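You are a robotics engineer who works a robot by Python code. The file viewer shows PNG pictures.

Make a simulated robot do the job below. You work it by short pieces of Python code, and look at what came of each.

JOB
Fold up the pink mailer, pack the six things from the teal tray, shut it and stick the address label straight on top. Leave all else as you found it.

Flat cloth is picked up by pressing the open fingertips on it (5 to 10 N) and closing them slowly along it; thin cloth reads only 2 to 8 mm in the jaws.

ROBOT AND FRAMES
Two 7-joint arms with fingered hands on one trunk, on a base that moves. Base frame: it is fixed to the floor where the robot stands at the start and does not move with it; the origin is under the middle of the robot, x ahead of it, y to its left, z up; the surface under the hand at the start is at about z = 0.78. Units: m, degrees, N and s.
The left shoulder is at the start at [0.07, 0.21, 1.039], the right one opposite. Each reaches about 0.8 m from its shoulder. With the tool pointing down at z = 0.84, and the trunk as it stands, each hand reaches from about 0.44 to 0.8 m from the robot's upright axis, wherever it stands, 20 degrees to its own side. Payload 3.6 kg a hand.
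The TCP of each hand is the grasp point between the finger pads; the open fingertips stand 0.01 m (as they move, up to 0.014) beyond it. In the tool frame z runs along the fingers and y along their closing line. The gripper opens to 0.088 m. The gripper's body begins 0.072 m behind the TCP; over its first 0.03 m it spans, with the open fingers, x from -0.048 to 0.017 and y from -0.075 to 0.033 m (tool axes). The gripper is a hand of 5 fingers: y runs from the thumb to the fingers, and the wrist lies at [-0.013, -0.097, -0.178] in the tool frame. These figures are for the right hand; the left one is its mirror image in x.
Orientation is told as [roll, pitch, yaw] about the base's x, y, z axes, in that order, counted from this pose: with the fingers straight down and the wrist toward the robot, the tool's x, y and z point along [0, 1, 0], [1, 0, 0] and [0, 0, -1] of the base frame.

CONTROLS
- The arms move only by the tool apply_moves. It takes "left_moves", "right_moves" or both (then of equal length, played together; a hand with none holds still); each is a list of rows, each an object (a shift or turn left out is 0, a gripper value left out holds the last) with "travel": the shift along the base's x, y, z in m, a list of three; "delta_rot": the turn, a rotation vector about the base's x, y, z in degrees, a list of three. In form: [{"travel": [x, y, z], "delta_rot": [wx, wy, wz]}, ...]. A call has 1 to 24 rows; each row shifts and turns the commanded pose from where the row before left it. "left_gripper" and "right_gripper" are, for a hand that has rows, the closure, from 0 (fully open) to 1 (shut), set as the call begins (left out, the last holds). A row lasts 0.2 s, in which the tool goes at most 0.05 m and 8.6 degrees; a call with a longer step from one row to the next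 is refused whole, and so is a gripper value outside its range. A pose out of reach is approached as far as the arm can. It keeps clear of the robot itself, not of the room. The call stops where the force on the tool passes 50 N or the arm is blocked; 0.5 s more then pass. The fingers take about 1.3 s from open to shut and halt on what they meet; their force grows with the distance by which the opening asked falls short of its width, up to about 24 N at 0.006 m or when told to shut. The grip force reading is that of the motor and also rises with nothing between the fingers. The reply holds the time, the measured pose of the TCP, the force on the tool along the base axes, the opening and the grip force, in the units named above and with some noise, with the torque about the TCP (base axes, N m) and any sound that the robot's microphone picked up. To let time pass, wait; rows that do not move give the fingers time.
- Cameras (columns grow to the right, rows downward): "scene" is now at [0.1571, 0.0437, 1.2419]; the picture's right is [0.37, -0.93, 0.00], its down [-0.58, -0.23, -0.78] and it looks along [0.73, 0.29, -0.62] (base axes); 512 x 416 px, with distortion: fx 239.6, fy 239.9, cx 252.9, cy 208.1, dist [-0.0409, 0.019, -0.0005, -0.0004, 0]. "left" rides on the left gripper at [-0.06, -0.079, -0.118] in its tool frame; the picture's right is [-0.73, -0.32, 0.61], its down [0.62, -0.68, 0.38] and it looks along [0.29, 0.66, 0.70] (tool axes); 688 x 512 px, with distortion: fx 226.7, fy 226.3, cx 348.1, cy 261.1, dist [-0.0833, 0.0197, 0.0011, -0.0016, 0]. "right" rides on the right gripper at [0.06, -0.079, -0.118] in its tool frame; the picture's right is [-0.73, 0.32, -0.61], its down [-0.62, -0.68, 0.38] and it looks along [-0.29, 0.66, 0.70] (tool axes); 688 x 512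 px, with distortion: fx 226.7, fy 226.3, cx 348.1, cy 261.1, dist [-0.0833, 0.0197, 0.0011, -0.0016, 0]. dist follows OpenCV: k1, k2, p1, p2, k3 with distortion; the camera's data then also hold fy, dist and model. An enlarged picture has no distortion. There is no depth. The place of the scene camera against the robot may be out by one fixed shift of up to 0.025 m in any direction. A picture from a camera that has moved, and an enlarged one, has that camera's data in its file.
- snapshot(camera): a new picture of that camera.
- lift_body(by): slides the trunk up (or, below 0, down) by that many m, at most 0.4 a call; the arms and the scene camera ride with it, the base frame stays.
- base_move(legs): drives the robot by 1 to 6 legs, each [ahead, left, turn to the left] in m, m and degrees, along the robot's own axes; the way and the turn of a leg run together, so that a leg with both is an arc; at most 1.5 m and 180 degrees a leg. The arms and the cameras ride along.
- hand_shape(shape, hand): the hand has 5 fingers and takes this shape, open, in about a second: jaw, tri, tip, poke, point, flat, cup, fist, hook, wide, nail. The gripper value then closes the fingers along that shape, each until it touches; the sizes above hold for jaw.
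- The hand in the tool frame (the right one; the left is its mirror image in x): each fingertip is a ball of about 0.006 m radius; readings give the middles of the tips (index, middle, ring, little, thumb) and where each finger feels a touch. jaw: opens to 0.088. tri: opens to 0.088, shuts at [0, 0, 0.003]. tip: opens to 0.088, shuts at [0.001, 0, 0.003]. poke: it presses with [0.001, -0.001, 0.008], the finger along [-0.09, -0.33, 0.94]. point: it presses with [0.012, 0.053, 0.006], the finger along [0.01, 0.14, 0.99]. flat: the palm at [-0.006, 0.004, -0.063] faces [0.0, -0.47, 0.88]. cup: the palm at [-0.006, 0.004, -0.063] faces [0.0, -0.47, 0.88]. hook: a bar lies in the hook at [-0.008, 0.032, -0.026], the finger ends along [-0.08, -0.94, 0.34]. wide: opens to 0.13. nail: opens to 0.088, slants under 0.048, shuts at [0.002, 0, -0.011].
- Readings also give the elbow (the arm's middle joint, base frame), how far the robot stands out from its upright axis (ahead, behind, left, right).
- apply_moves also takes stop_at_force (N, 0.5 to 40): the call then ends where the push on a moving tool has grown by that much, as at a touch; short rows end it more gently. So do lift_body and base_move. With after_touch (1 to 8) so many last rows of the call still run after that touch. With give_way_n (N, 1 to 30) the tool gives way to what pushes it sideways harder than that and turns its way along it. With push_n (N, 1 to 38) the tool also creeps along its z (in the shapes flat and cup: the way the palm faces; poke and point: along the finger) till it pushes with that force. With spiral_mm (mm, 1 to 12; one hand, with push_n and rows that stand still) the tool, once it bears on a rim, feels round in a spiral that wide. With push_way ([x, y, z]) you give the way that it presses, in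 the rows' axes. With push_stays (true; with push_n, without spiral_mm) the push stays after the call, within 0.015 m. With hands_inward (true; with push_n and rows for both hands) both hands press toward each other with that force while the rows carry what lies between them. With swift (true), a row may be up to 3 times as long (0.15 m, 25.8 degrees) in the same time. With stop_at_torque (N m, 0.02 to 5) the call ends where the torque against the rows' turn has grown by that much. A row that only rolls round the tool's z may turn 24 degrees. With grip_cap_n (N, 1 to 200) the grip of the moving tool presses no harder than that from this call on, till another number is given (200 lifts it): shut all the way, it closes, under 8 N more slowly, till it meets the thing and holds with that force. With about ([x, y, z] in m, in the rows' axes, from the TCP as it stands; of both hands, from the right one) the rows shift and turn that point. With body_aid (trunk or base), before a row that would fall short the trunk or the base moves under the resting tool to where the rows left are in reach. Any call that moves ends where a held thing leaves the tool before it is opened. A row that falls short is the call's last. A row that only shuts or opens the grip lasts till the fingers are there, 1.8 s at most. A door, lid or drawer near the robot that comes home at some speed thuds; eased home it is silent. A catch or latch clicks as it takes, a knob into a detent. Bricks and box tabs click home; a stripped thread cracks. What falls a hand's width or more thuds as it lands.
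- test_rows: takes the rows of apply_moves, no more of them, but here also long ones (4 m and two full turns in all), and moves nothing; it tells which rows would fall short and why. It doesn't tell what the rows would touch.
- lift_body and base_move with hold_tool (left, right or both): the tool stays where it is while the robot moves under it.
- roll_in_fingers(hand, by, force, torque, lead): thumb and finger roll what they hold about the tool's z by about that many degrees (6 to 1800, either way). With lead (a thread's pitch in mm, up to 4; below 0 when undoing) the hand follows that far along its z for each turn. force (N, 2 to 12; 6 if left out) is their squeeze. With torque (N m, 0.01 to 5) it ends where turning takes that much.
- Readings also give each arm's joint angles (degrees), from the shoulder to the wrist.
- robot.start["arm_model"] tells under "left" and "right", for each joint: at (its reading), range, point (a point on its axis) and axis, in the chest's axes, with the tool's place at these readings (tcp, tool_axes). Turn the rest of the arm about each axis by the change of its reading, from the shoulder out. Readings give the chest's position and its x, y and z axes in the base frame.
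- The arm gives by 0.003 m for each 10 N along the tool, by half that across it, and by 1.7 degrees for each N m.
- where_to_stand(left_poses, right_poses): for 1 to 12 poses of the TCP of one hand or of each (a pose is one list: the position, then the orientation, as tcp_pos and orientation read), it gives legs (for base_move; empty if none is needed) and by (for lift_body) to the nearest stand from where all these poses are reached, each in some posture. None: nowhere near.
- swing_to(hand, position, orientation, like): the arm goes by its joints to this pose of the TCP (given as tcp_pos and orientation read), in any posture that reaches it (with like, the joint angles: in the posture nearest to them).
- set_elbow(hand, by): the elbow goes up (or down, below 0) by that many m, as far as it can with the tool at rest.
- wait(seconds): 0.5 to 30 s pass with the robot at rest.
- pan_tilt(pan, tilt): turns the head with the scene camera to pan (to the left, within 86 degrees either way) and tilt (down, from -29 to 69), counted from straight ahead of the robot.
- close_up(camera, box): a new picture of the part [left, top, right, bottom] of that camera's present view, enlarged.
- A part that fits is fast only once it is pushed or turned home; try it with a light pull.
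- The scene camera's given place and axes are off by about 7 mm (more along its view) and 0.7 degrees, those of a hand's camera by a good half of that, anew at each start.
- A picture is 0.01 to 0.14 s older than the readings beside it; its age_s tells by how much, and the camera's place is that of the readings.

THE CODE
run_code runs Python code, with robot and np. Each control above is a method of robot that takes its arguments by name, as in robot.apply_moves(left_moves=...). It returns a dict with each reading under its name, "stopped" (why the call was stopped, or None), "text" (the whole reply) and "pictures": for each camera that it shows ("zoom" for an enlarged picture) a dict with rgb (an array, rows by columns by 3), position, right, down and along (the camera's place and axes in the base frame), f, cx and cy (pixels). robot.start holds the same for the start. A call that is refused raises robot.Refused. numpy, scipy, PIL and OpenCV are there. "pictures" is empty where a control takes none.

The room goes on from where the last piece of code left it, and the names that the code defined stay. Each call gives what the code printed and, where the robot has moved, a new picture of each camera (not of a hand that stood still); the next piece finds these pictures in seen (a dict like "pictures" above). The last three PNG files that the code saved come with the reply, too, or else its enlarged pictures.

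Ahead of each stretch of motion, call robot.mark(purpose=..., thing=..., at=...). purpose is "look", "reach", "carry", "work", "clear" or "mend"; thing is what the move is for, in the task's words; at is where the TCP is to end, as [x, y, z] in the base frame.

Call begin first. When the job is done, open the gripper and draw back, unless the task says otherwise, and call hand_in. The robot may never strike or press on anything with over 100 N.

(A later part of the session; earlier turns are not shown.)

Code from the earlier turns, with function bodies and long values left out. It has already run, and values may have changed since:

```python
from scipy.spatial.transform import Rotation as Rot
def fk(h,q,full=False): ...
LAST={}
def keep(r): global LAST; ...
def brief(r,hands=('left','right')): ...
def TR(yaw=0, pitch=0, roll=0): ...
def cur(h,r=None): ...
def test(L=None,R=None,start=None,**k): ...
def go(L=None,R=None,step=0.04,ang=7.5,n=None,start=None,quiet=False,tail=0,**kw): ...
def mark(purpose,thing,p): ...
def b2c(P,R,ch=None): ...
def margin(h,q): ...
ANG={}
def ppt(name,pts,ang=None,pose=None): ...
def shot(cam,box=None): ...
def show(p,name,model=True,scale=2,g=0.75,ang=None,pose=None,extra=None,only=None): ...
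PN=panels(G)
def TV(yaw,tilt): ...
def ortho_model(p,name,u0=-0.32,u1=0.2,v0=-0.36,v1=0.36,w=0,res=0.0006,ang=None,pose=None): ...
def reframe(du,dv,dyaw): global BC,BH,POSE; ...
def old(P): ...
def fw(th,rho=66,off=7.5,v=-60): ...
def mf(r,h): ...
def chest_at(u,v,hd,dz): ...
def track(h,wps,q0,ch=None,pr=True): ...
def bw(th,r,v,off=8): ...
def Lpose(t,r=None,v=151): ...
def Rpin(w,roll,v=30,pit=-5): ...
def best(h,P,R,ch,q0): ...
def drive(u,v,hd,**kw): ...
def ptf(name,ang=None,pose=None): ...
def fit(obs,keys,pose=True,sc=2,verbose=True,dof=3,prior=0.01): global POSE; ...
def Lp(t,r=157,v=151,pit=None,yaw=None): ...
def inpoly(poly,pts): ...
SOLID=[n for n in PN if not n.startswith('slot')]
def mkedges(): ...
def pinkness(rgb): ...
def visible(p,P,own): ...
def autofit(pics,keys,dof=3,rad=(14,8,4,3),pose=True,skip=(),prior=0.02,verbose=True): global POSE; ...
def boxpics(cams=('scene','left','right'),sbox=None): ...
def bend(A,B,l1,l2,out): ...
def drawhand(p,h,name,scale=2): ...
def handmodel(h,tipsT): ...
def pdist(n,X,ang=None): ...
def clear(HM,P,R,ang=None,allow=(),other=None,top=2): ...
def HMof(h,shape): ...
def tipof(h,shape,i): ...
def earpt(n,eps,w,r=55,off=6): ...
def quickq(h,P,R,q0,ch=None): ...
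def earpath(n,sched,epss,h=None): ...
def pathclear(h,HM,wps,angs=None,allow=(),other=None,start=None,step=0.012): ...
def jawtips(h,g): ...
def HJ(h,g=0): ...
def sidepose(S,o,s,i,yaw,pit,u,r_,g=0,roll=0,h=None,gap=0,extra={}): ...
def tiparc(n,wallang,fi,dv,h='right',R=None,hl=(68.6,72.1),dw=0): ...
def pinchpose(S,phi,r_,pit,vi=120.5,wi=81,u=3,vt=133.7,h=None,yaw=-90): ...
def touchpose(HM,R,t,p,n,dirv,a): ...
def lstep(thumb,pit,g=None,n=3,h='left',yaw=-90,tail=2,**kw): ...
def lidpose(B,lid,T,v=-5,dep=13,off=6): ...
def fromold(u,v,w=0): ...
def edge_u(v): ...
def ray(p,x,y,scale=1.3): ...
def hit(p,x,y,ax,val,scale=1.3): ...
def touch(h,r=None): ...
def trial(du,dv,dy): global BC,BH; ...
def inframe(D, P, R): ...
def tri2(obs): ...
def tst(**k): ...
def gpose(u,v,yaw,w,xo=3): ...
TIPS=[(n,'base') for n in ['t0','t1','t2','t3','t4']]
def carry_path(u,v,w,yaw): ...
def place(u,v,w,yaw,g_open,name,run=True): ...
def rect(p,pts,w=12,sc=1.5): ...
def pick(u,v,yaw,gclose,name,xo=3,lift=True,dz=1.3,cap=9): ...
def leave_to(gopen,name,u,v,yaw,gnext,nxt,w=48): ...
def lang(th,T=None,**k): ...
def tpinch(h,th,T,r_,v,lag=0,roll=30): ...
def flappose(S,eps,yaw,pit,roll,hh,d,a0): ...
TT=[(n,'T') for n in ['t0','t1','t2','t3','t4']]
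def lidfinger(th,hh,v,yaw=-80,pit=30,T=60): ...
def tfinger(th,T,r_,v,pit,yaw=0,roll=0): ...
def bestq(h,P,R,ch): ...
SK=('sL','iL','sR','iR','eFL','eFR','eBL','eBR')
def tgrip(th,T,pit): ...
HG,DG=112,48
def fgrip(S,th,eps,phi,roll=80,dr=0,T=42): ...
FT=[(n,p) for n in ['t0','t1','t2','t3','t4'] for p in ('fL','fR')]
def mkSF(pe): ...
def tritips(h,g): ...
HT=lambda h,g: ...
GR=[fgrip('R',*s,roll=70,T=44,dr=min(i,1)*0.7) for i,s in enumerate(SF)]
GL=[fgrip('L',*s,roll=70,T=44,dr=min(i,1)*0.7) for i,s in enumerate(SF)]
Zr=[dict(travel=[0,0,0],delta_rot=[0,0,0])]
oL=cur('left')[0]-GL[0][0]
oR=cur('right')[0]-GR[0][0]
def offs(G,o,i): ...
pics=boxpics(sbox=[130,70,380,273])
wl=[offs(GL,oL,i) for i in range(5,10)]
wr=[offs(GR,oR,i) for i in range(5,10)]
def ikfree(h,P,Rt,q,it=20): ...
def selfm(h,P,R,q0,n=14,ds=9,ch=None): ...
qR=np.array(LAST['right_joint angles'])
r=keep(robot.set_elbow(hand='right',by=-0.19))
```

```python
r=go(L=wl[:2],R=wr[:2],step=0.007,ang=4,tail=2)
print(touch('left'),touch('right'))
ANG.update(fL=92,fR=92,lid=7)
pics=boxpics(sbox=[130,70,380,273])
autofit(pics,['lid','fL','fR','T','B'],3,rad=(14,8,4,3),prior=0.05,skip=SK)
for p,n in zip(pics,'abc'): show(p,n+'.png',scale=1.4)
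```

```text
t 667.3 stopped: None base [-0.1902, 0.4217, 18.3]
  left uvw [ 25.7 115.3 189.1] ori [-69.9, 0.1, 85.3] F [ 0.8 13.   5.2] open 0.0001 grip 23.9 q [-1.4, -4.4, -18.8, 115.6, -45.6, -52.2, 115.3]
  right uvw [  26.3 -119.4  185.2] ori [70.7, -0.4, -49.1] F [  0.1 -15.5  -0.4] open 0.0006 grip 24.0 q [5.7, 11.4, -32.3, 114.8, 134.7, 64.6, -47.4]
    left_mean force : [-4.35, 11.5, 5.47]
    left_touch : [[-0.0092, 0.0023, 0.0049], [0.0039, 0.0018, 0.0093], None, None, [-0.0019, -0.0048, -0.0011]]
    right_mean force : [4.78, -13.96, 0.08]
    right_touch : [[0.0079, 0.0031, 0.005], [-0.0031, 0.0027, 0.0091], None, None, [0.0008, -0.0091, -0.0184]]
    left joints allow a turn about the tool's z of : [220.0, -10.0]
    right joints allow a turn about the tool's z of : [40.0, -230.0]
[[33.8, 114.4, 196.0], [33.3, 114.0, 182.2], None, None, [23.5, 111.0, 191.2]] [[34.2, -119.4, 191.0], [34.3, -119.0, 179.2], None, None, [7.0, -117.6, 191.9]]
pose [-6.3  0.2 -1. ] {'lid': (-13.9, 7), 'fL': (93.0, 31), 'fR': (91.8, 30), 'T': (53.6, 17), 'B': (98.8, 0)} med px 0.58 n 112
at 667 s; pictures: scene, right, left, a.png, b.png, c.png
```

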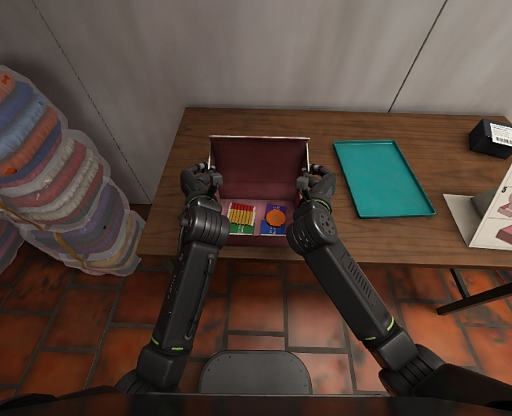

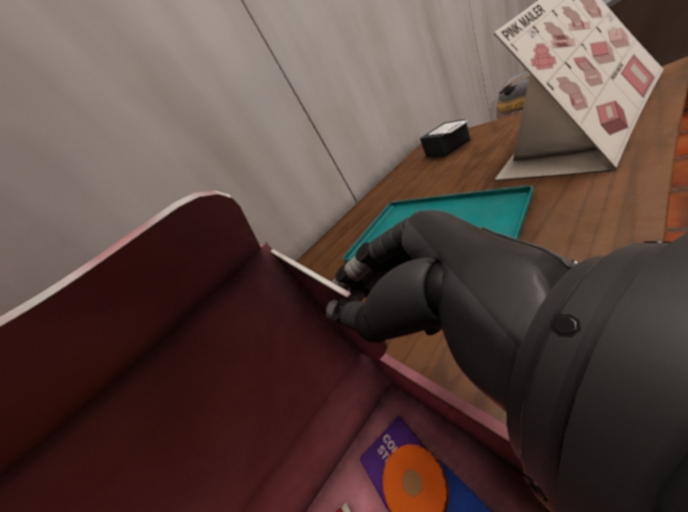

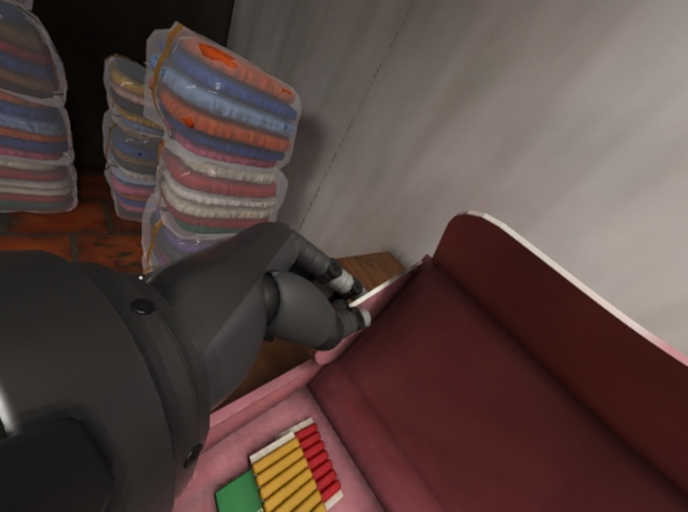

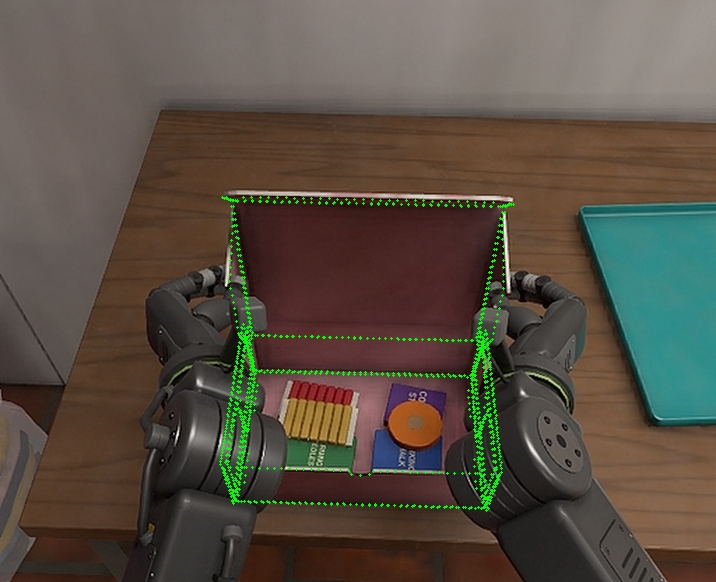

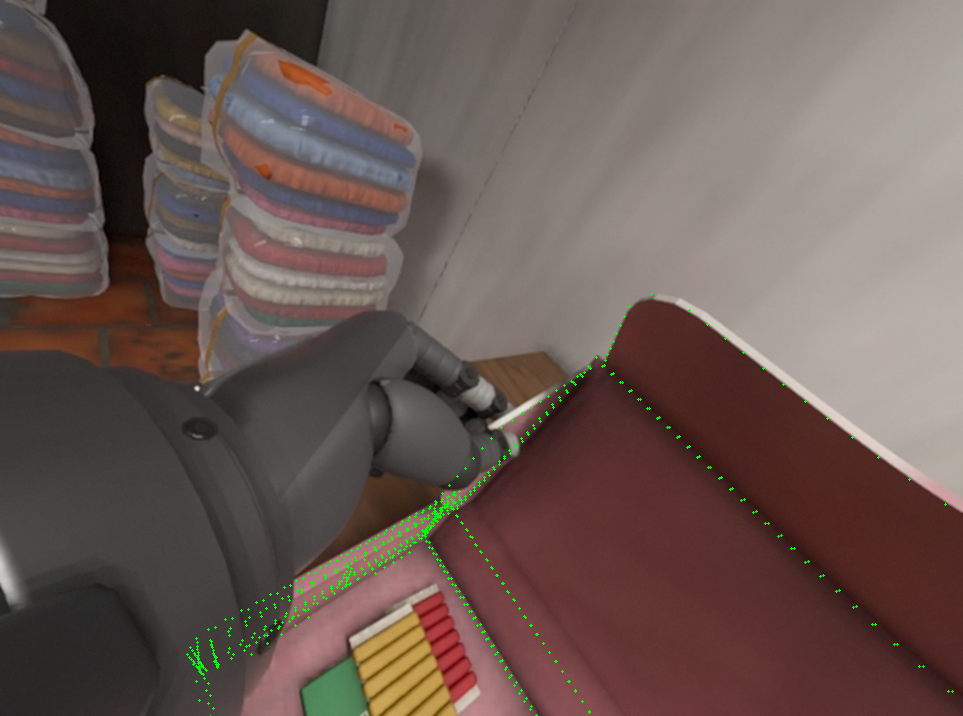

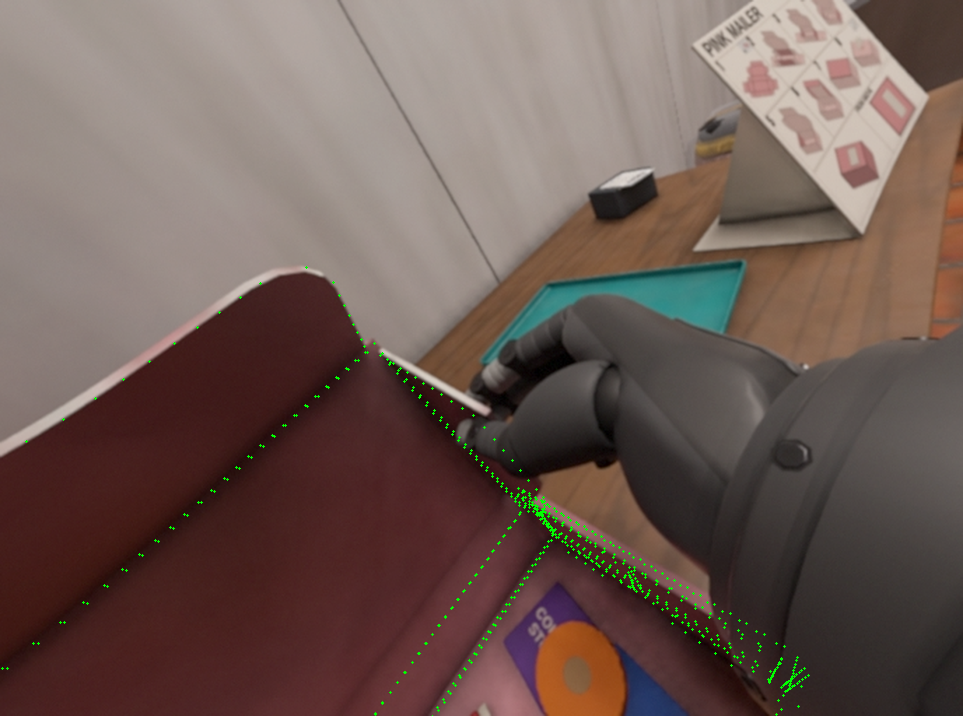

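```python
print(LAST['left_moment'],LAST['right_moment'],LAST['left_fingertips'],LAST['right_fingertips'])
POSE=np.array([-3.,0,-0.5]);ANG.update(B=86.5,lid=7,fL=86,fR=86,T=48)
pics=boxpics(sbox=[170,110,350,256])
autofit(pics,['lid','fL','fR','T'],3,rad=(14,8,4,3),prior=0.05,skip=SK)
zl=shot('left',[290,230,470,365]);zr=shot('right',[240,230,420,365])
show(pics[0],'a.png',scale=1.8);show(zl,'b.png',scale=1.3);show(zr,'c.png',scale=1.3)
```

```text
[0.12, -0.11, 0.57] [-0.13, -0.1, -0.67] [[-0.0089, 0.0052, 0.0038], [0.0069, 0.0035, 0.0028], [0.0208, -0.0028, -0.0543], [0.0309, -0.0053, -0.0589], [-0.0019, -0.0069, 0.0025]] [[0.0078, 0.006, 0.0031], [-0.0071, 0.0058, 0.0034], [-0.0212, -0.004, -0.055], [-0.0316, -0.0051, -0.0587], [0.002, -0.0058, 0.0018]]
pose [-5.4  1.  -1.4] {'lid': (5.1, 8), 'fL': (92.2, 30), 'fR': (88.7, 28), 'T': (48.3, 18)} med px 0.5 n 110
at 667 s; pictures: a.png, b.png, c.png
```

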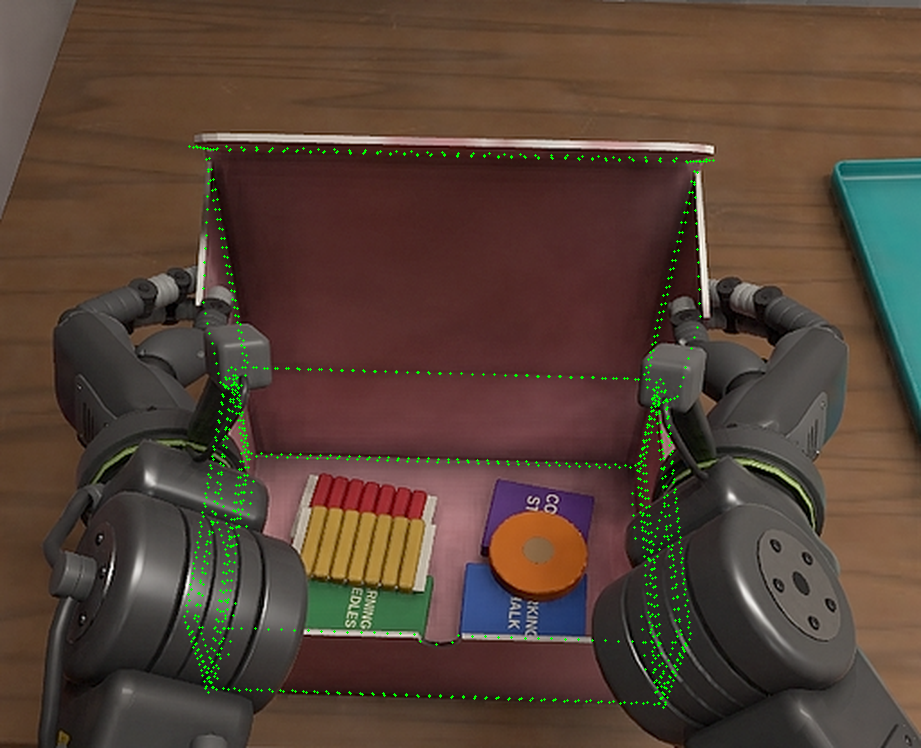

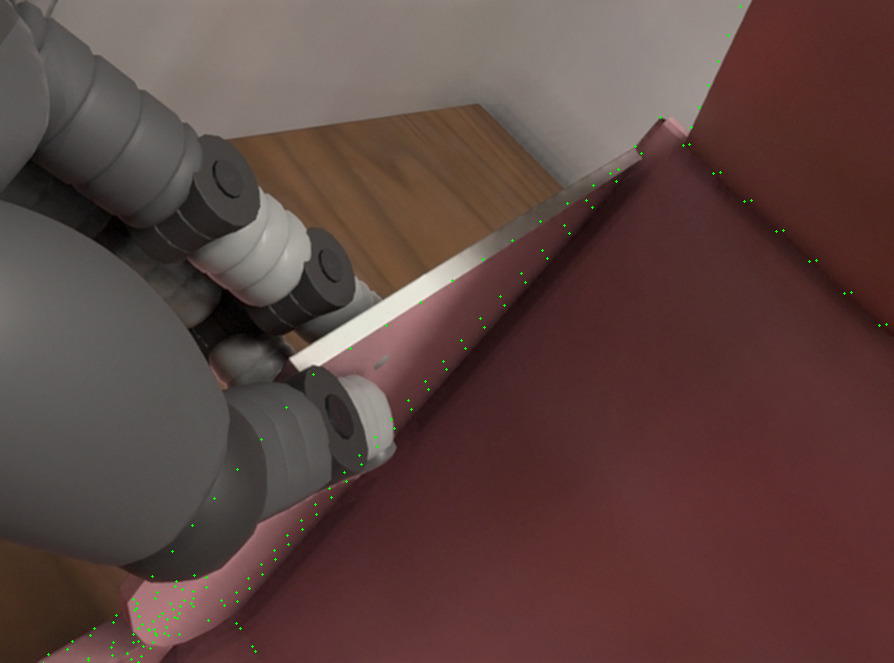

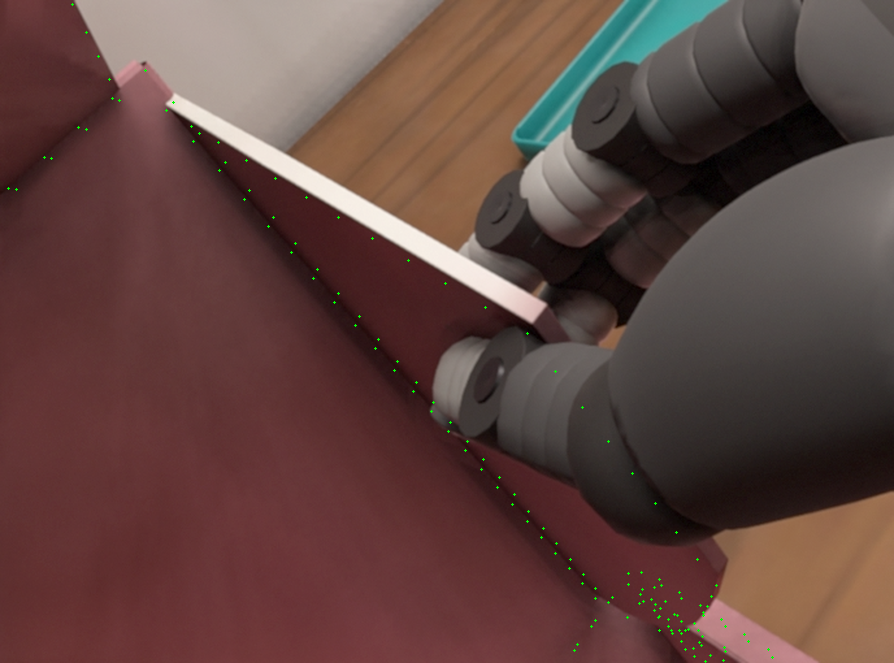

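```python
print(HG,DG)
POSEm=POSE.copy()
hmL=HT('left',1.0);hmR=HT('right',1.0)
qL=np.array(LAST['left_joint angles']);qR=np.array(LAST['right_joint angles'])
for roll in (70,):
  for phi in (66,74,80,86):
    for th in (5,27,38,46):
        PL,RL,a=fgrip('L',th,94,phi,roll,0,48);PR,RR,a=fgrip('R',th,94,phi,roll,0,48)
        cl=clear(hmL,PL,RL,a,allow=FT,other=(hmR,PR,RR),top=3)
        aL,bL=b2c(PL,RL);aR,bR=b2c(PR,RR)
        q1=ikfree('left',aL,bL,qL);q2=ikfree('right',aR,bR,qR)
        wL=PL+RL@np.array([0.013,-0.097,-0.178])
        print(roll,phi,th,cl,'wrist',(wL*1000).round(0),'qL',q1.round(0)[4:],'qR',q2.round(0)[4:])
print(FT)
```

```text
112 48
70 66 5 [(-3, 'f4', 'fL'), (36, 't0', 'lid'), (52, 't0', 'T')] wrist [-173.   94.  234.] qL [-45. -51. 115.] qR [136.  65. -49.]
70 66 27 [(-3, 'f4', 'fL'), (34, 't0', 'lid'), (45, 'thenar', 'T')] wrist [-209.   95.  205.] qL [-50. -47. 121.] qR [130.  63. -43.]
70 66 38 [(-2, 'f4', 'fL'), (31, 'thenar', 'T'), (33, 't0', 'lid')] wrist [-222.   96.  186.] qL [-54. -43. 125.] qR [126.  61. -39.]
70 66 46 [(-2, 'f4', 'fL'), (20, 'thenar', 'T'), (22, 'f3', 'oL')] wrist [-229.   96.  170.] qL [-57. -41. 128.] qR [124.  60. -36.]
70 74 5 [(0, 'f4', 'fL'), (29, 'wrist', 'other wrist'), (37, 't0', 'lid')] wrist [-169.   67.  234.] qL [-57. -54. 121.] qR [127.  71. -46.]
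70 74 27 [(0, 'f4', 'fL'), (29, 'wrist', 'other wrist'), (34, 't0', 'lid')] wrist [-205.   68.  205.] qL [-62. -50. 127.] qR [122.  69. -41.]
70 74 38 [(0, 'f4', 'fL'), (28, 'thenar', 'T'), (29, 'wrist', 'other wrist')] wrist [-218.   68.  186.] qL [-66. -47. 131.] qR [119.  67. -37.]
70 74 46 [(1, 'f4', 'fL'), (16, 'thenar', 'T'), (21, 'f3', 'oL')] wrist [-225.   68.  170.] qL [-68. -45. 134.] qR [117.  66. -34.]
70 80 5 [(-11, 'wrist', 'other wrist'), (2, 'f4', 'fL'), (37, 't0', 'lid')] wrist [-163.   47.  234.] qL [-66. -56. 126.] qR [121.  75. -44.]
70 80 27 [(-11, 'wrist', 'other wrist'), (2, 'f4', 'fL'), (35, 't0', 'lid')] wrist [-199.   48.  205.] qL [-71. -53. 131.] qR [116.  73. -39.]
70 80 38 [(-11, 'wrist', 'other wrist'), (3, 'f4', 'fL'), (27, 'thenar', 'T')] wrist [-212.   48.  186.] qL [-74. -51. 136.] qR [114.  72. -35.]
70 80 46 [(-11, 'wrist', 'other wrist'), (3, 'f4', 'fL'), (15, 'thenar', 'T')] wrist [-219.   48.  170.] qL [-76. -49. 139.] qR [112.  71. -32.]
70 86 5 [(-49, 'wrist', 'other wrist'), (4, 'f4', 'fL'), (38, 't0', 'lid')] wrist [-155.   27.  234.] qL [-74. -59. 131.] qR [115.  79. -41.]
70 86 27 [(-49, 'wrist', 'other wrist'), (4, 'f0', 'fL'), (35, 'cam', 'T')] wrist [-191.   28.  205.] qL [-78. -57. 136.] qR [111.  78. -37.]
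70 86 38 [(-49, 'wrist', 'other wrist'), (4, 'f0', 'fL'), (26, 'thenar', 'T')] wrist [-204.   29.  186.] qL [-81. -55. 141.] qR [109.  77. -33.]
70 86 46 [(-49, 'wrist', 'other wrist'), (4, 'f0', 'fL'), (14, 'thenar', 'T')] wrist [-211.   29.  170.] qL [-83. -54. 144.] qR [108.  75. -30.]
[('t0', 'fL'), ('t0', 'fR'), ('t1', 'fL'), ('t1', 'fR'), ('t2', 'fL'), ('t2', 'fR'), ('t3', 'fL'), ('t3', 'fR'), ('t4', 'fL'), ('t4', 'fR')]
at 667 s; pictures: none, as the robot has not moved
```

```python
rl=[dict(travel=[0,0,0],delta_rot=[0,0,2.7])]*3+Zr*2;rr=[dict(travel=[0,0,0],delta_rot=[0,0,-2.7])]*3+Zr*2
r=keep(robot.apply_moves(left_moves=rl,right_moves=rr,grip_cap_n=11));brief(r,['left','right'])
print(r['left_moment'],r['right_moment'],touch('left'),touch('right'))
pics=boxpics(sbox=[170,110,350,256])
autofit(pics,['lid','fL','fR','T'],3,rad=(14,8,4,3),prior=0.05,skip=SK)
for p,n in zip(pics,'abc'): show(p,n+'.png',scale=1.4)
```

```text
t 668.7 stopped: None base [-0.1903, 0.4218, 18.3]
  left uvw [ 27.2 113.1 188.3] ori [-69.9, 0.3, 92.7] F [-1.9  5.1  3.1] open 0.0001 grip 11.3 q [0.7, -5.7, -22.7, 112.3, -56.0, -59.2, 124.4]
  right uvw [  26.3 -114.   184.8] ori [70.7, -0.5, -56.0] F [ 0.3 -5.6  3.6] open 0.0016 grip 10.8 q [6.5, 6.0, -33.3, 111.5, 126.8, 69.7, -44.7]
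    left_mean force : [-3.03, 4.06, 1.7]
    left_touch : [[-0.0087, 0.0005, 0.0052], [0.0017, 0.0006, 0.0082], None, None, [-0.0016, -0.0056, 0.0015]]
    right_mean force : [1.66, -5.28, 3.49]
    right_touch : [[0.0068, 0.002, 0.0045], [-0.0132, 0.0005, 0.0064], None, None, [-0.0001, -0.0037, 0.0007]]
    left joints allow a turn about the tool's z of : [330.0, 0.0]
    right joints allow a turn about the tool's z of : [30.0, -330.0]
[-0.02, 0.03, 0.16] [-0.07, -0.08, -0.15] [[35.0, 111.5, 194.6], [34.3, 111.7, 183.8], None, None, [27.6, 107.2, 189.3]] [[33.1, -114.2, 189.7], [28.1, -114.2, 170.2], None, None, [25.9, -110.3, 184.4]]
pose [-4.6  2.9 -2. ] {'lid': (4.6, 6), 'fL': (96.9, 29), 'fR': (93.0, 39), 'T': (49.6, 19)} med px 0.66 n 105
at 669 s; pictures: scene, right, left, a.png, b.png, c.png
```

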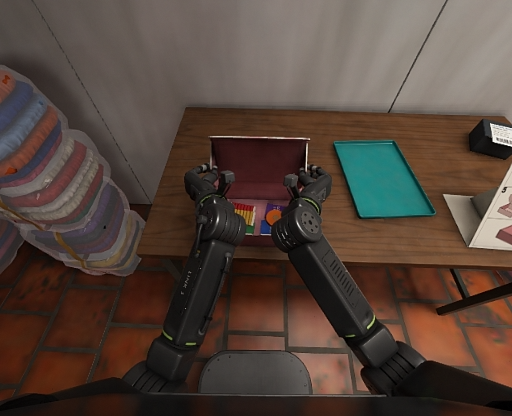

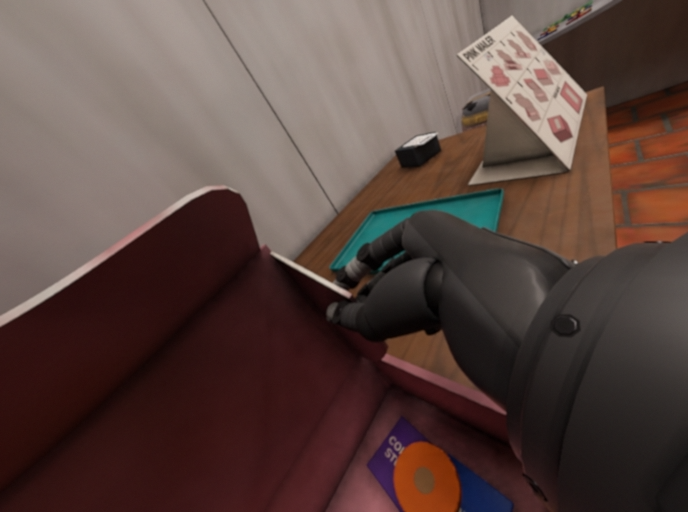

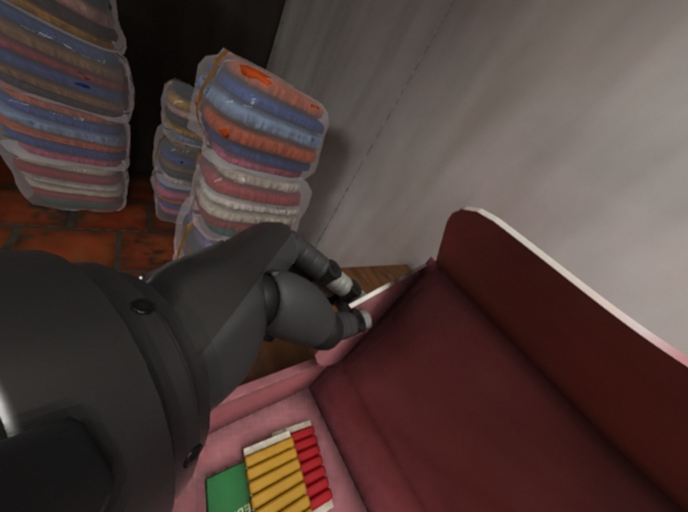

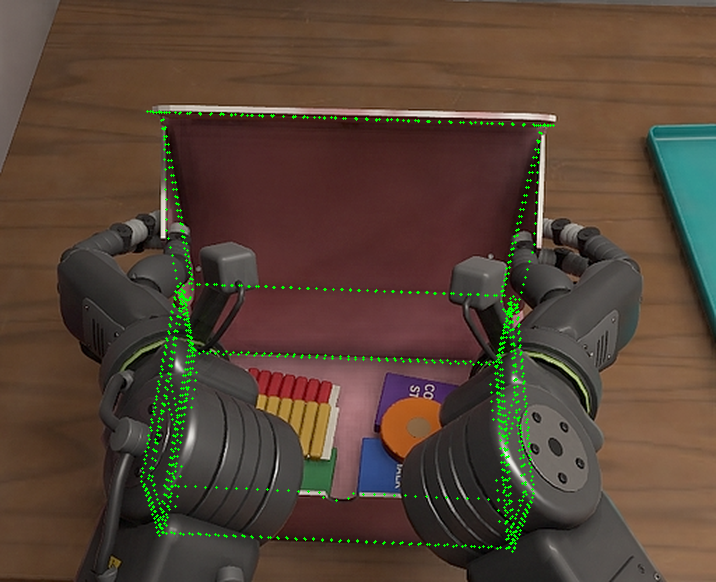

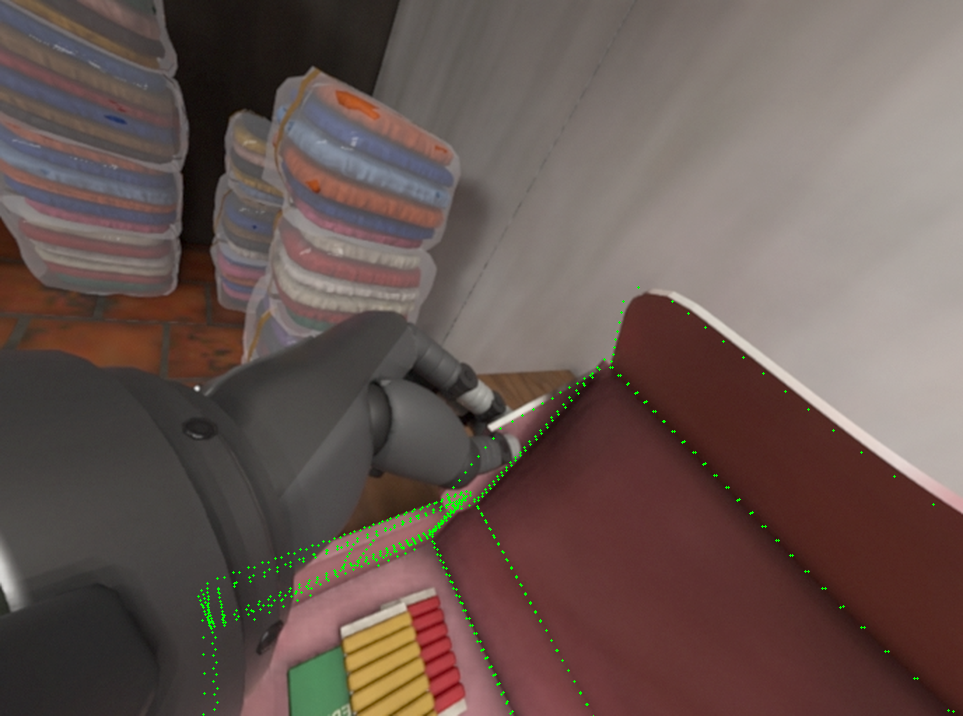

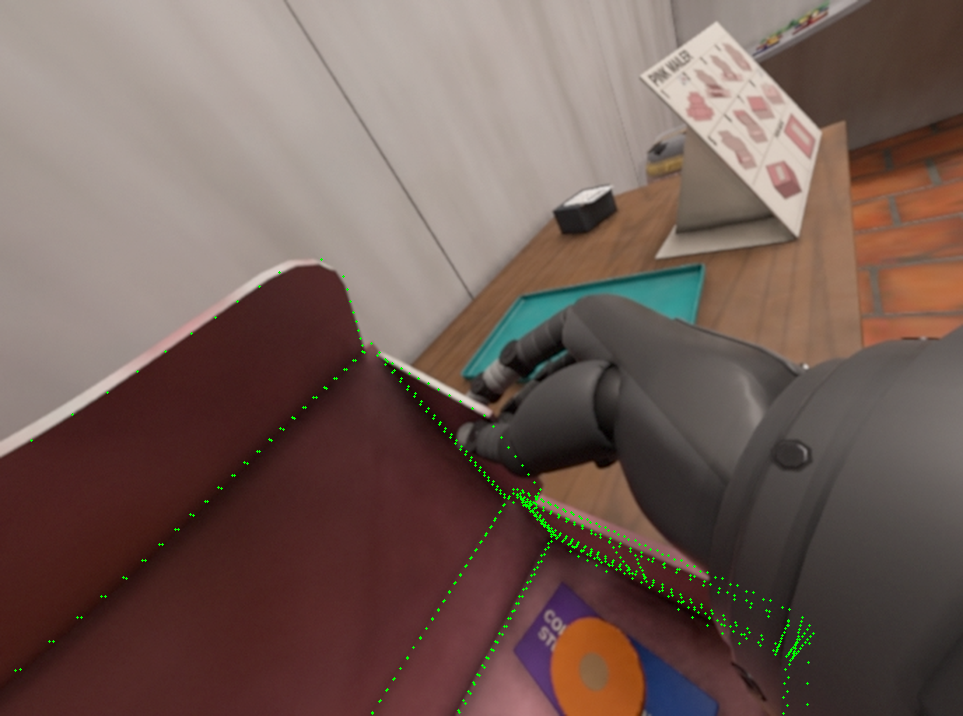

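```python
POSE=np.array([-3.5,1.5,-1.5])
def hinge():
    a=ppt('lid',[(160,-100,-1.4),(160,100,-1.4)]);return a.mean(0),(a[1]-a[0])/np.linalg.norm(a[1]-a[0])
H0,HA=hinge();print(H0*1000,HA)
def about_h(P,d): return H0+Rot.from_rotvec(-HA*np.radians(d)).apply(P-H0)
PL,RL=cur('left');PR,RR=cur('right')
wl=[(about_h(PL,d),RL) for d in (8,16,24,32)];wr=[(about_h(PR,d),RR) for d in (8,16,24,32)]
print([np.round(w[0]*1000,1) for w in wl]);print(tst(L=wl,R=wr))
mark('work','lid with its side flaps',wl[-1][0])
r=go(L=wl,R=wr,step=0.006,ang=4,tail=2,stop_at_force=8)
print(r['left_moment'],r['right_moment'],touch('left'),touch('right'))
ANG['lid']+=32
pics=boxpics(sbox=[170,110,350,256])
autofit(pics,['lid','fL','fR','T'],3,rad=(14,8,4,3),prior=0.05,skip=SK)
for p,n in zip(pics,'abc'): show(p,n+'.png',scale=1.4)
```

```text
[82.67496121 -0.75657078 77.2551438 ] [0.02617695 0.99965732 0.        ]
[array([ 12.4, 113.5, 179.1]), array([ -1.1, 113.8, 167.9]), array([-12.8, 114.1, 154.9]), array([-22.7, 114.4, 140.4])]
every row is in reach
t 672.1 stopped: None base [-0.1903, 0.4217, 18.3]
  left uvw [-21.9 114.  141.5] ori [-70.0, 0.4, 92.5] F [-1.   3.3  3.1] open 0.0001 grip 11.5 q [-5.0, 6.5, -32.2, 113.9, -59.7, -64.2, 140.6]
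  right uvw [ -24.4 -113.9  141.4] ori [70.8, -0.2, -56.2] F [-1.2 -4.9  1.2] open 0.0016 grip 11.0 q [-2.9, 8.8, -36.2, 112.9, 119.3, 67.6, -35.9]
    left_mean force : [-2.67, 2.58, 4.08]
    left_touch : [[-0.0089, 0.0006, 0.0051], [0.0033, -0.0005, 0.0064], None, None, [-0.0017, -0.0054, 0.0008]]
    right_mean force : [0.45, -4.82, 2.28]
    right_touch : [[0.008, 0.0019, 0.0025], [-0.0063, 0.0017, 0.0064], None, None, [-0.0028, -0.0041, 0.0006]]
    left joints allow a turn about the tool's z of : [320.0, -40.0]
    right joints allow a turn about the tool's z of : [50.0, -320.0]
[0.01, -0.1, 0.14] [0.08, -0.12, -0.16] [[-14.2, 112.5, 148.1], [-17.4, 112.2, 136.2], None, None, [-22.1, 108.5, 142.8]] [[-19.1, -114.4, 148.1], [-20.1, -114.5, 133.3], None, None, [-25.9, -110.1, 138.5]]
pose [-3.3  0.5 -1.3] {'lid': (37.3, 2), 'fL': (93.2, 31), 'fR': (95.9, 14), 'T': (45.1, 52)} med px 0.71 n 153
at 672 s; pictures: scene, right, left, a.png, b.png, c.png
```

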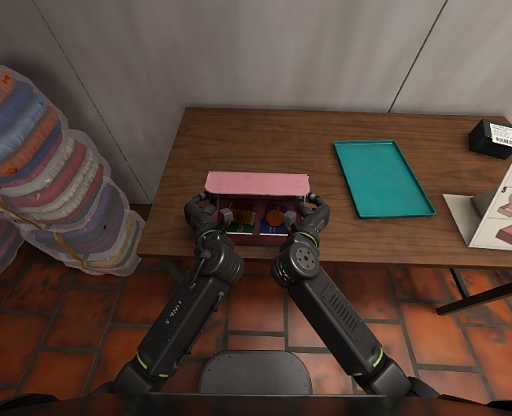

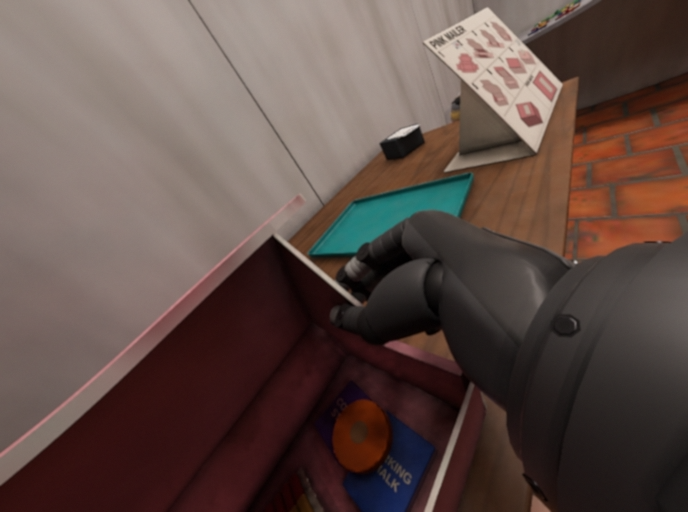

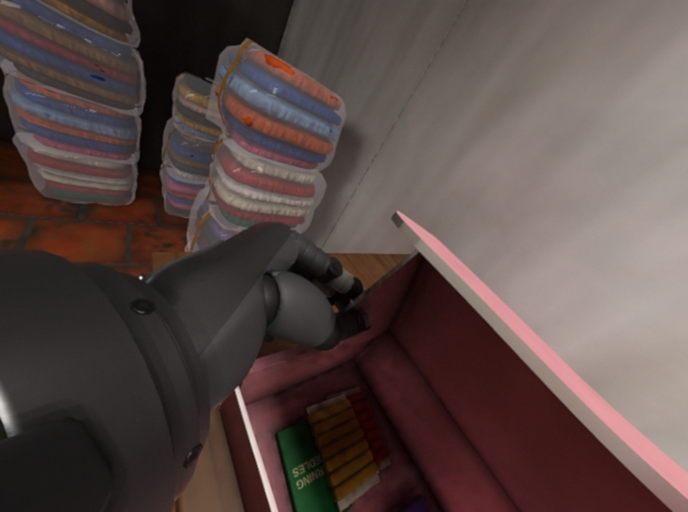

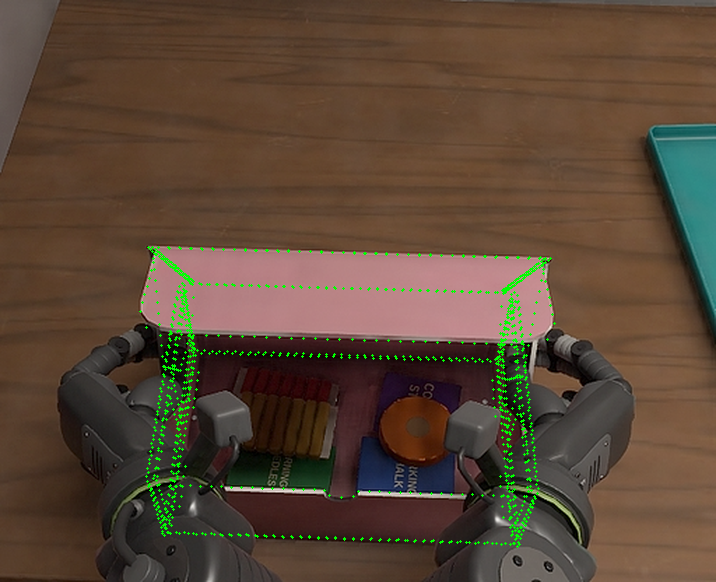

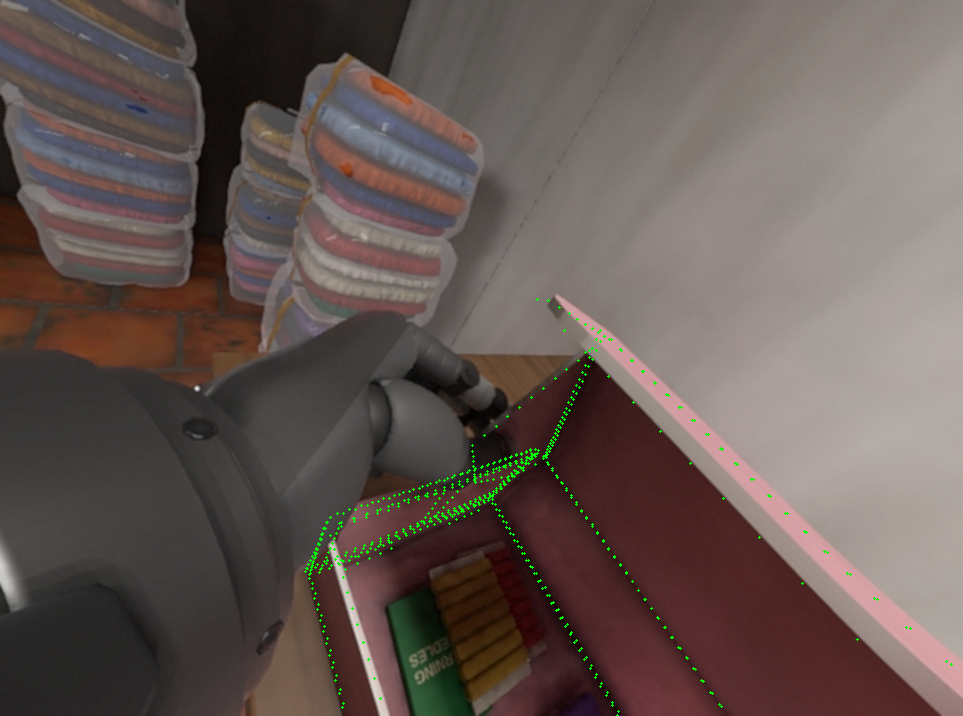

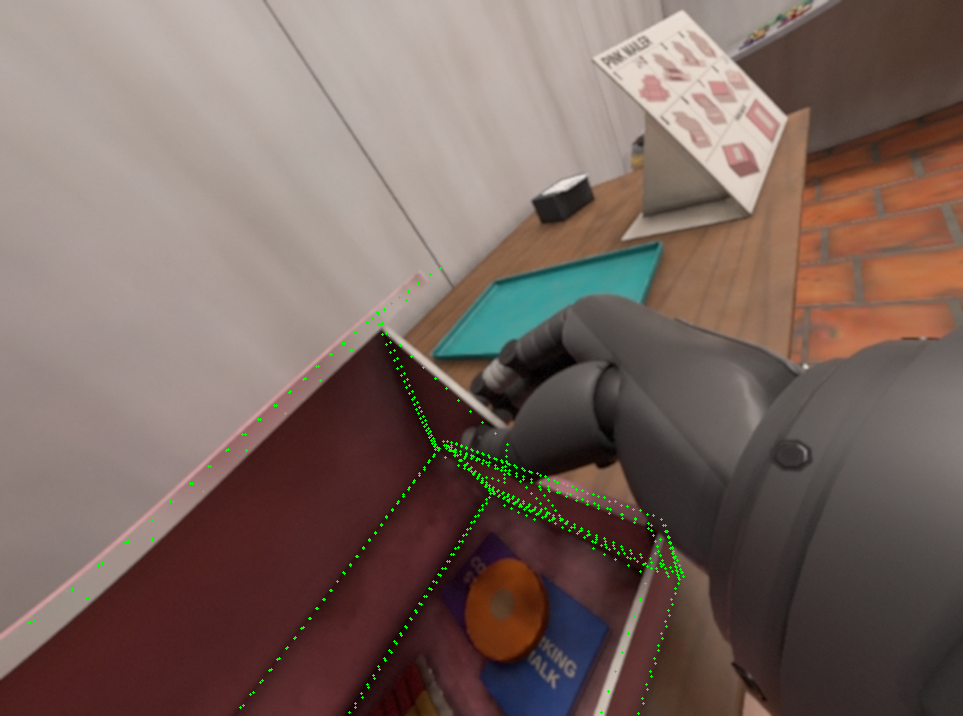

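```python
print(sorted(set(map(str,hmL[2]))),TIPS,TT,SOLID)
zl=shot('left',[220,270,420,420]);zr=shot('right',[300,270,500,420])
show(zl,'b.png',scale=1.2,model=False,g=0.5);show(zr,'c.png',scale=1.2,model=False,g=0.5)
```

```text
['cam', 'f0', 'f1', 'f2', 'f3', 'f4', 'palm', 't0', 't1', 't2', 't3', 't4', 'thenar', 'wrist'] [('t0', 'base'), ('t1', 'base'), ('t2', 'base'), ('t3', 'base'), ('t4', 'base')] [('t0', 'T'), ('t1', 'T'), ('t2', 'T'), ('t3', 'T'), ('t4', 'T')] ['base', 'F', 'B', 'lid', 'T', 'eFL', 'eBL', 'oL', 'sL', 'iL', 'fL', 'eFR', 'eBR', 'oR', 'sR', 'iR', 'fR']
at 672 s; pictures: b.png, c.png
```

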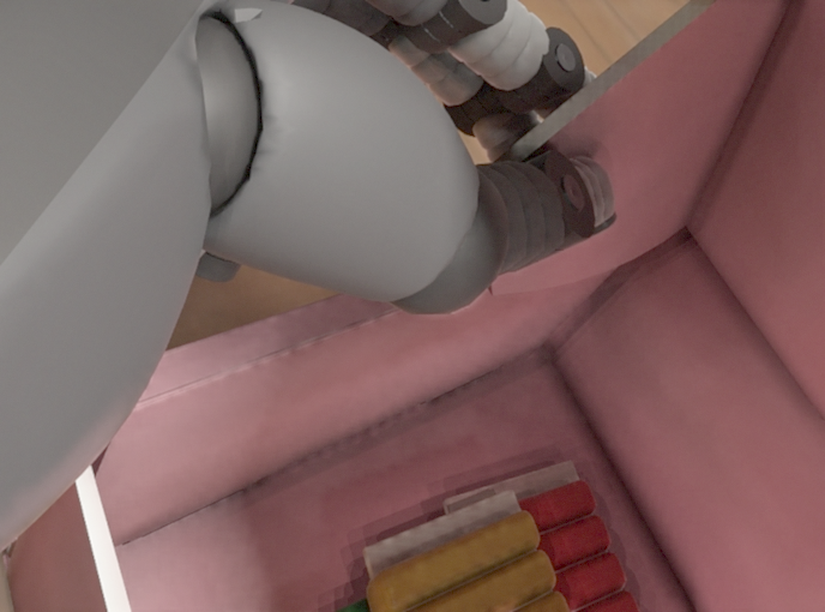

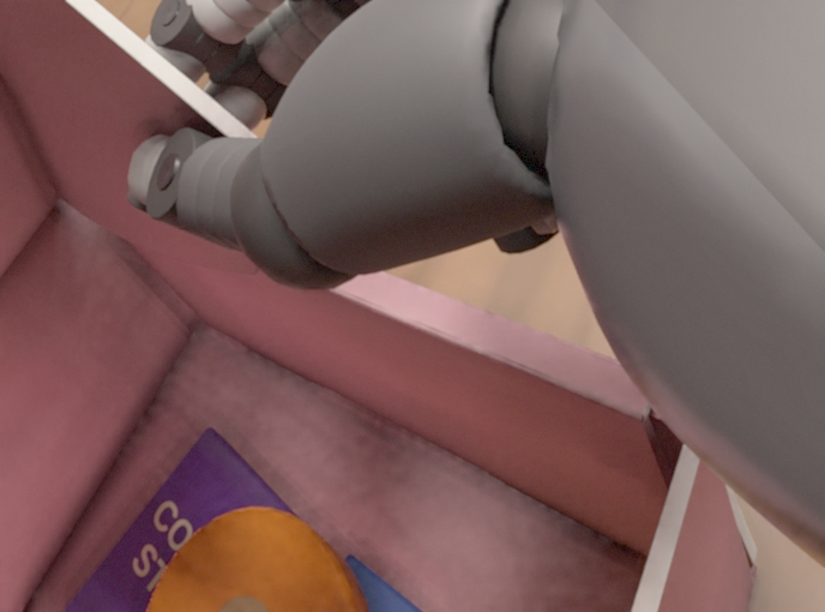

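```python
import itertools,time
print('F top',ppt('F',PN['F'][3])*1000)
def tipC(h): return tritips(h,1.0)[:2].mean(0)
def Apose(th,hh,v,R,T=50,h='left'):
    a=lang(th,T,fL=90,fR=90);HM=hmL if h=='left' else hmR
    p=ppt('lid',[(160+hh,v,-8.8)],a)[0];n=ppt('lid',[(160+hh,v,-9.8)],a)[0]-p;n/=np.linalg.norm(n)
    P=p-R@tipC(h)
    X=P*1000+HM[0]@R.T;tm=np.isin(HM[2],['t0','t1','t4']);d=((X-p*1000)@n+6-HM[1])[tm].min()
    return P-n*d/1000,R,a
LT=[('t0','lid'),('t1','lid'),('t4','lid')]
qL=np.array(LAST['left_joint angles']);qR=np.array(LAST['right_joint angles']);Rnow=cur('left')[1]
out=[]
for yaw,pit,roll in itertools.product((-90,-70,-50,-30,0,30,60),(-30,-15,0,15,30),(0,-20,-40)):
    R=TR(yaw,pit,roll);cs=[]
    for th,T in ((46,45),(62,108),(90,90)):
        P,_,a=Apose(th,65,20,R,T);cs.append(clear(hmL,P,R,a,allow=LT,top=1)[0])
    if min(cs)[0]<6: continue
    P,_,a=Apose(46,65,20,R,45);q=bestq('left',P,R,None)
    if q is None: continue
    out.append((round(np.degrees(np.linalg.norm(Rot.from_matrix(R@Rnow.T).as_rotvec()))),yaw,pit,roll,min(cs),q.round(0).tolist(),int(margin('left',q).min())))
for o in sorted(out)[:40]:print(o)
```

```text
F top [[ -80.56145924  125.0236744    -1.2206369 ]
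 [ -85.30377292  125.12847446   76.33443694]
 [ -87.77383045   13.35576395   76.33443694]
 [ -87.35184196   10.345706     68.34935855]
 [ -87.34548935    2.3436124    65.35495416]
 [ -87.70533857   -5.65038853   68.34935855]
 [ -88.25988829   -8.63886603   76.33443694]
 [ -90.72994582 -120.41157654   76.33443694]
 [ -85.98763214 -120.51637661   -1.2206369 ]]
(81, 30, 0, 0, (8, 'f4', 'lid'), [97.0, 4.0, -126.0, 84.0, 65.0, -71.0, 121.0], 10)
(88, 0, 0, -20, (6, 'f4', 'lid'), [56.0, 30.0, -71.0, 97.0, 34.0, -61.0, 74.0], 20)
(99, 0, 0, 0, (7, 'f4', 'lid'), [79.0, 22.0, -99.0, 92.0, 41.0, -69.0, 84.0], 11)
(107, -30, 0, -40, (6, 'f1', 'lid'), [58.0, 32.0, -72.0, 75.0, 101.0, -42.0, 5.0], 39)
(113, -30, 0, -20, (8, 'f1', 'lid'), [84.0, 31.0, -109.0, 85.0, 85.0, -26.0, 34.0], 37)
(120, -30, 0, 0, (7, 'f4', 'lid'), [74.0, 29.0, -92.0, 92.0, 50.0, -52.0, 45.0], 28)
(123, -50, 15, -40, (8, 'f4', 'lid'), [73.0, 26.0, -101.0, 56.0, -16.0, 48.0, 123.0], 33)
(124, -50, 15, -20, (7, 'f4', 'lid'), [55.0, 32.0, -67.0, 78.0, 98.0, -41.0, -23.0], 40)
(126, -50, 0, -40, (6, 'f1', 'lid'), [83.0, 19.0, -120.0, 52.0, -10.0, 50.0, 135.0], 26)
(130, -50, 0, -20, (8, 'f1', 'lid'), [68.0, 28.0, -81.0, 72.0, 99.0, -48.0, -11.0], 32)
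(135, -50, 0, 0, (8, 'f4', 'lid'), [70.0, 30.0, -86.0, 87.0, 67.0, -47.0, 10.0], 34)
(136, -70, 30, -20, (7, 'f4', 'lid'), [65.0, 26.0, -86.0, 54.0, -26.0, 54.0, 99.0], 27)
(142, -70, 15, -20, (10, 'f4', 'lid'), [77.0, 24.0, -104.0, 57.0, -27.0, 49.0, 113.0], 31)
(143, -70, 15, 0, (7, 'f4', 'lid'), [59.0, 32.0, -73.0, 81.0, 96.0, -41.0, -40.0], 40)
(148, -70, 0, -20, (8, 'f1', 'lid'), [88.0, 16.0, -123.0, 55.0, -22.0, 50.0, 123.0], 24)
(151, -90, 30, 0, (7, 'f4', 'lid'), [66.0, 27.0, -87.0, 56.0, -30.0, 55.0, 84.0], 26)
(151, -70, 0, 0, (9, 'f1', 'lid'), [72.0, 28.0, -87.0, 78.0, 92.0, -47.0, -27.0], 33)
(159, -90, 15, 0, (11, 'f0', 'lid'), [76.0, 26.0, -99.0, 63.0, -39.0, 49.0, 98.0], 32)
(166, -90, 0, -20, (8, 'f1', 'lid'), [80.0, 3.0, -116.0, 24.0, 152.0, -78.0, -75.0], 3)
(167, -90, 0, 0, (9, 'f1', 'lid'), [89.0, 19.0, -118.0, 65.0, -39.0, 45.0, 109.0], 29)
at 672 s; pictures: none, as the robot has not moved
```

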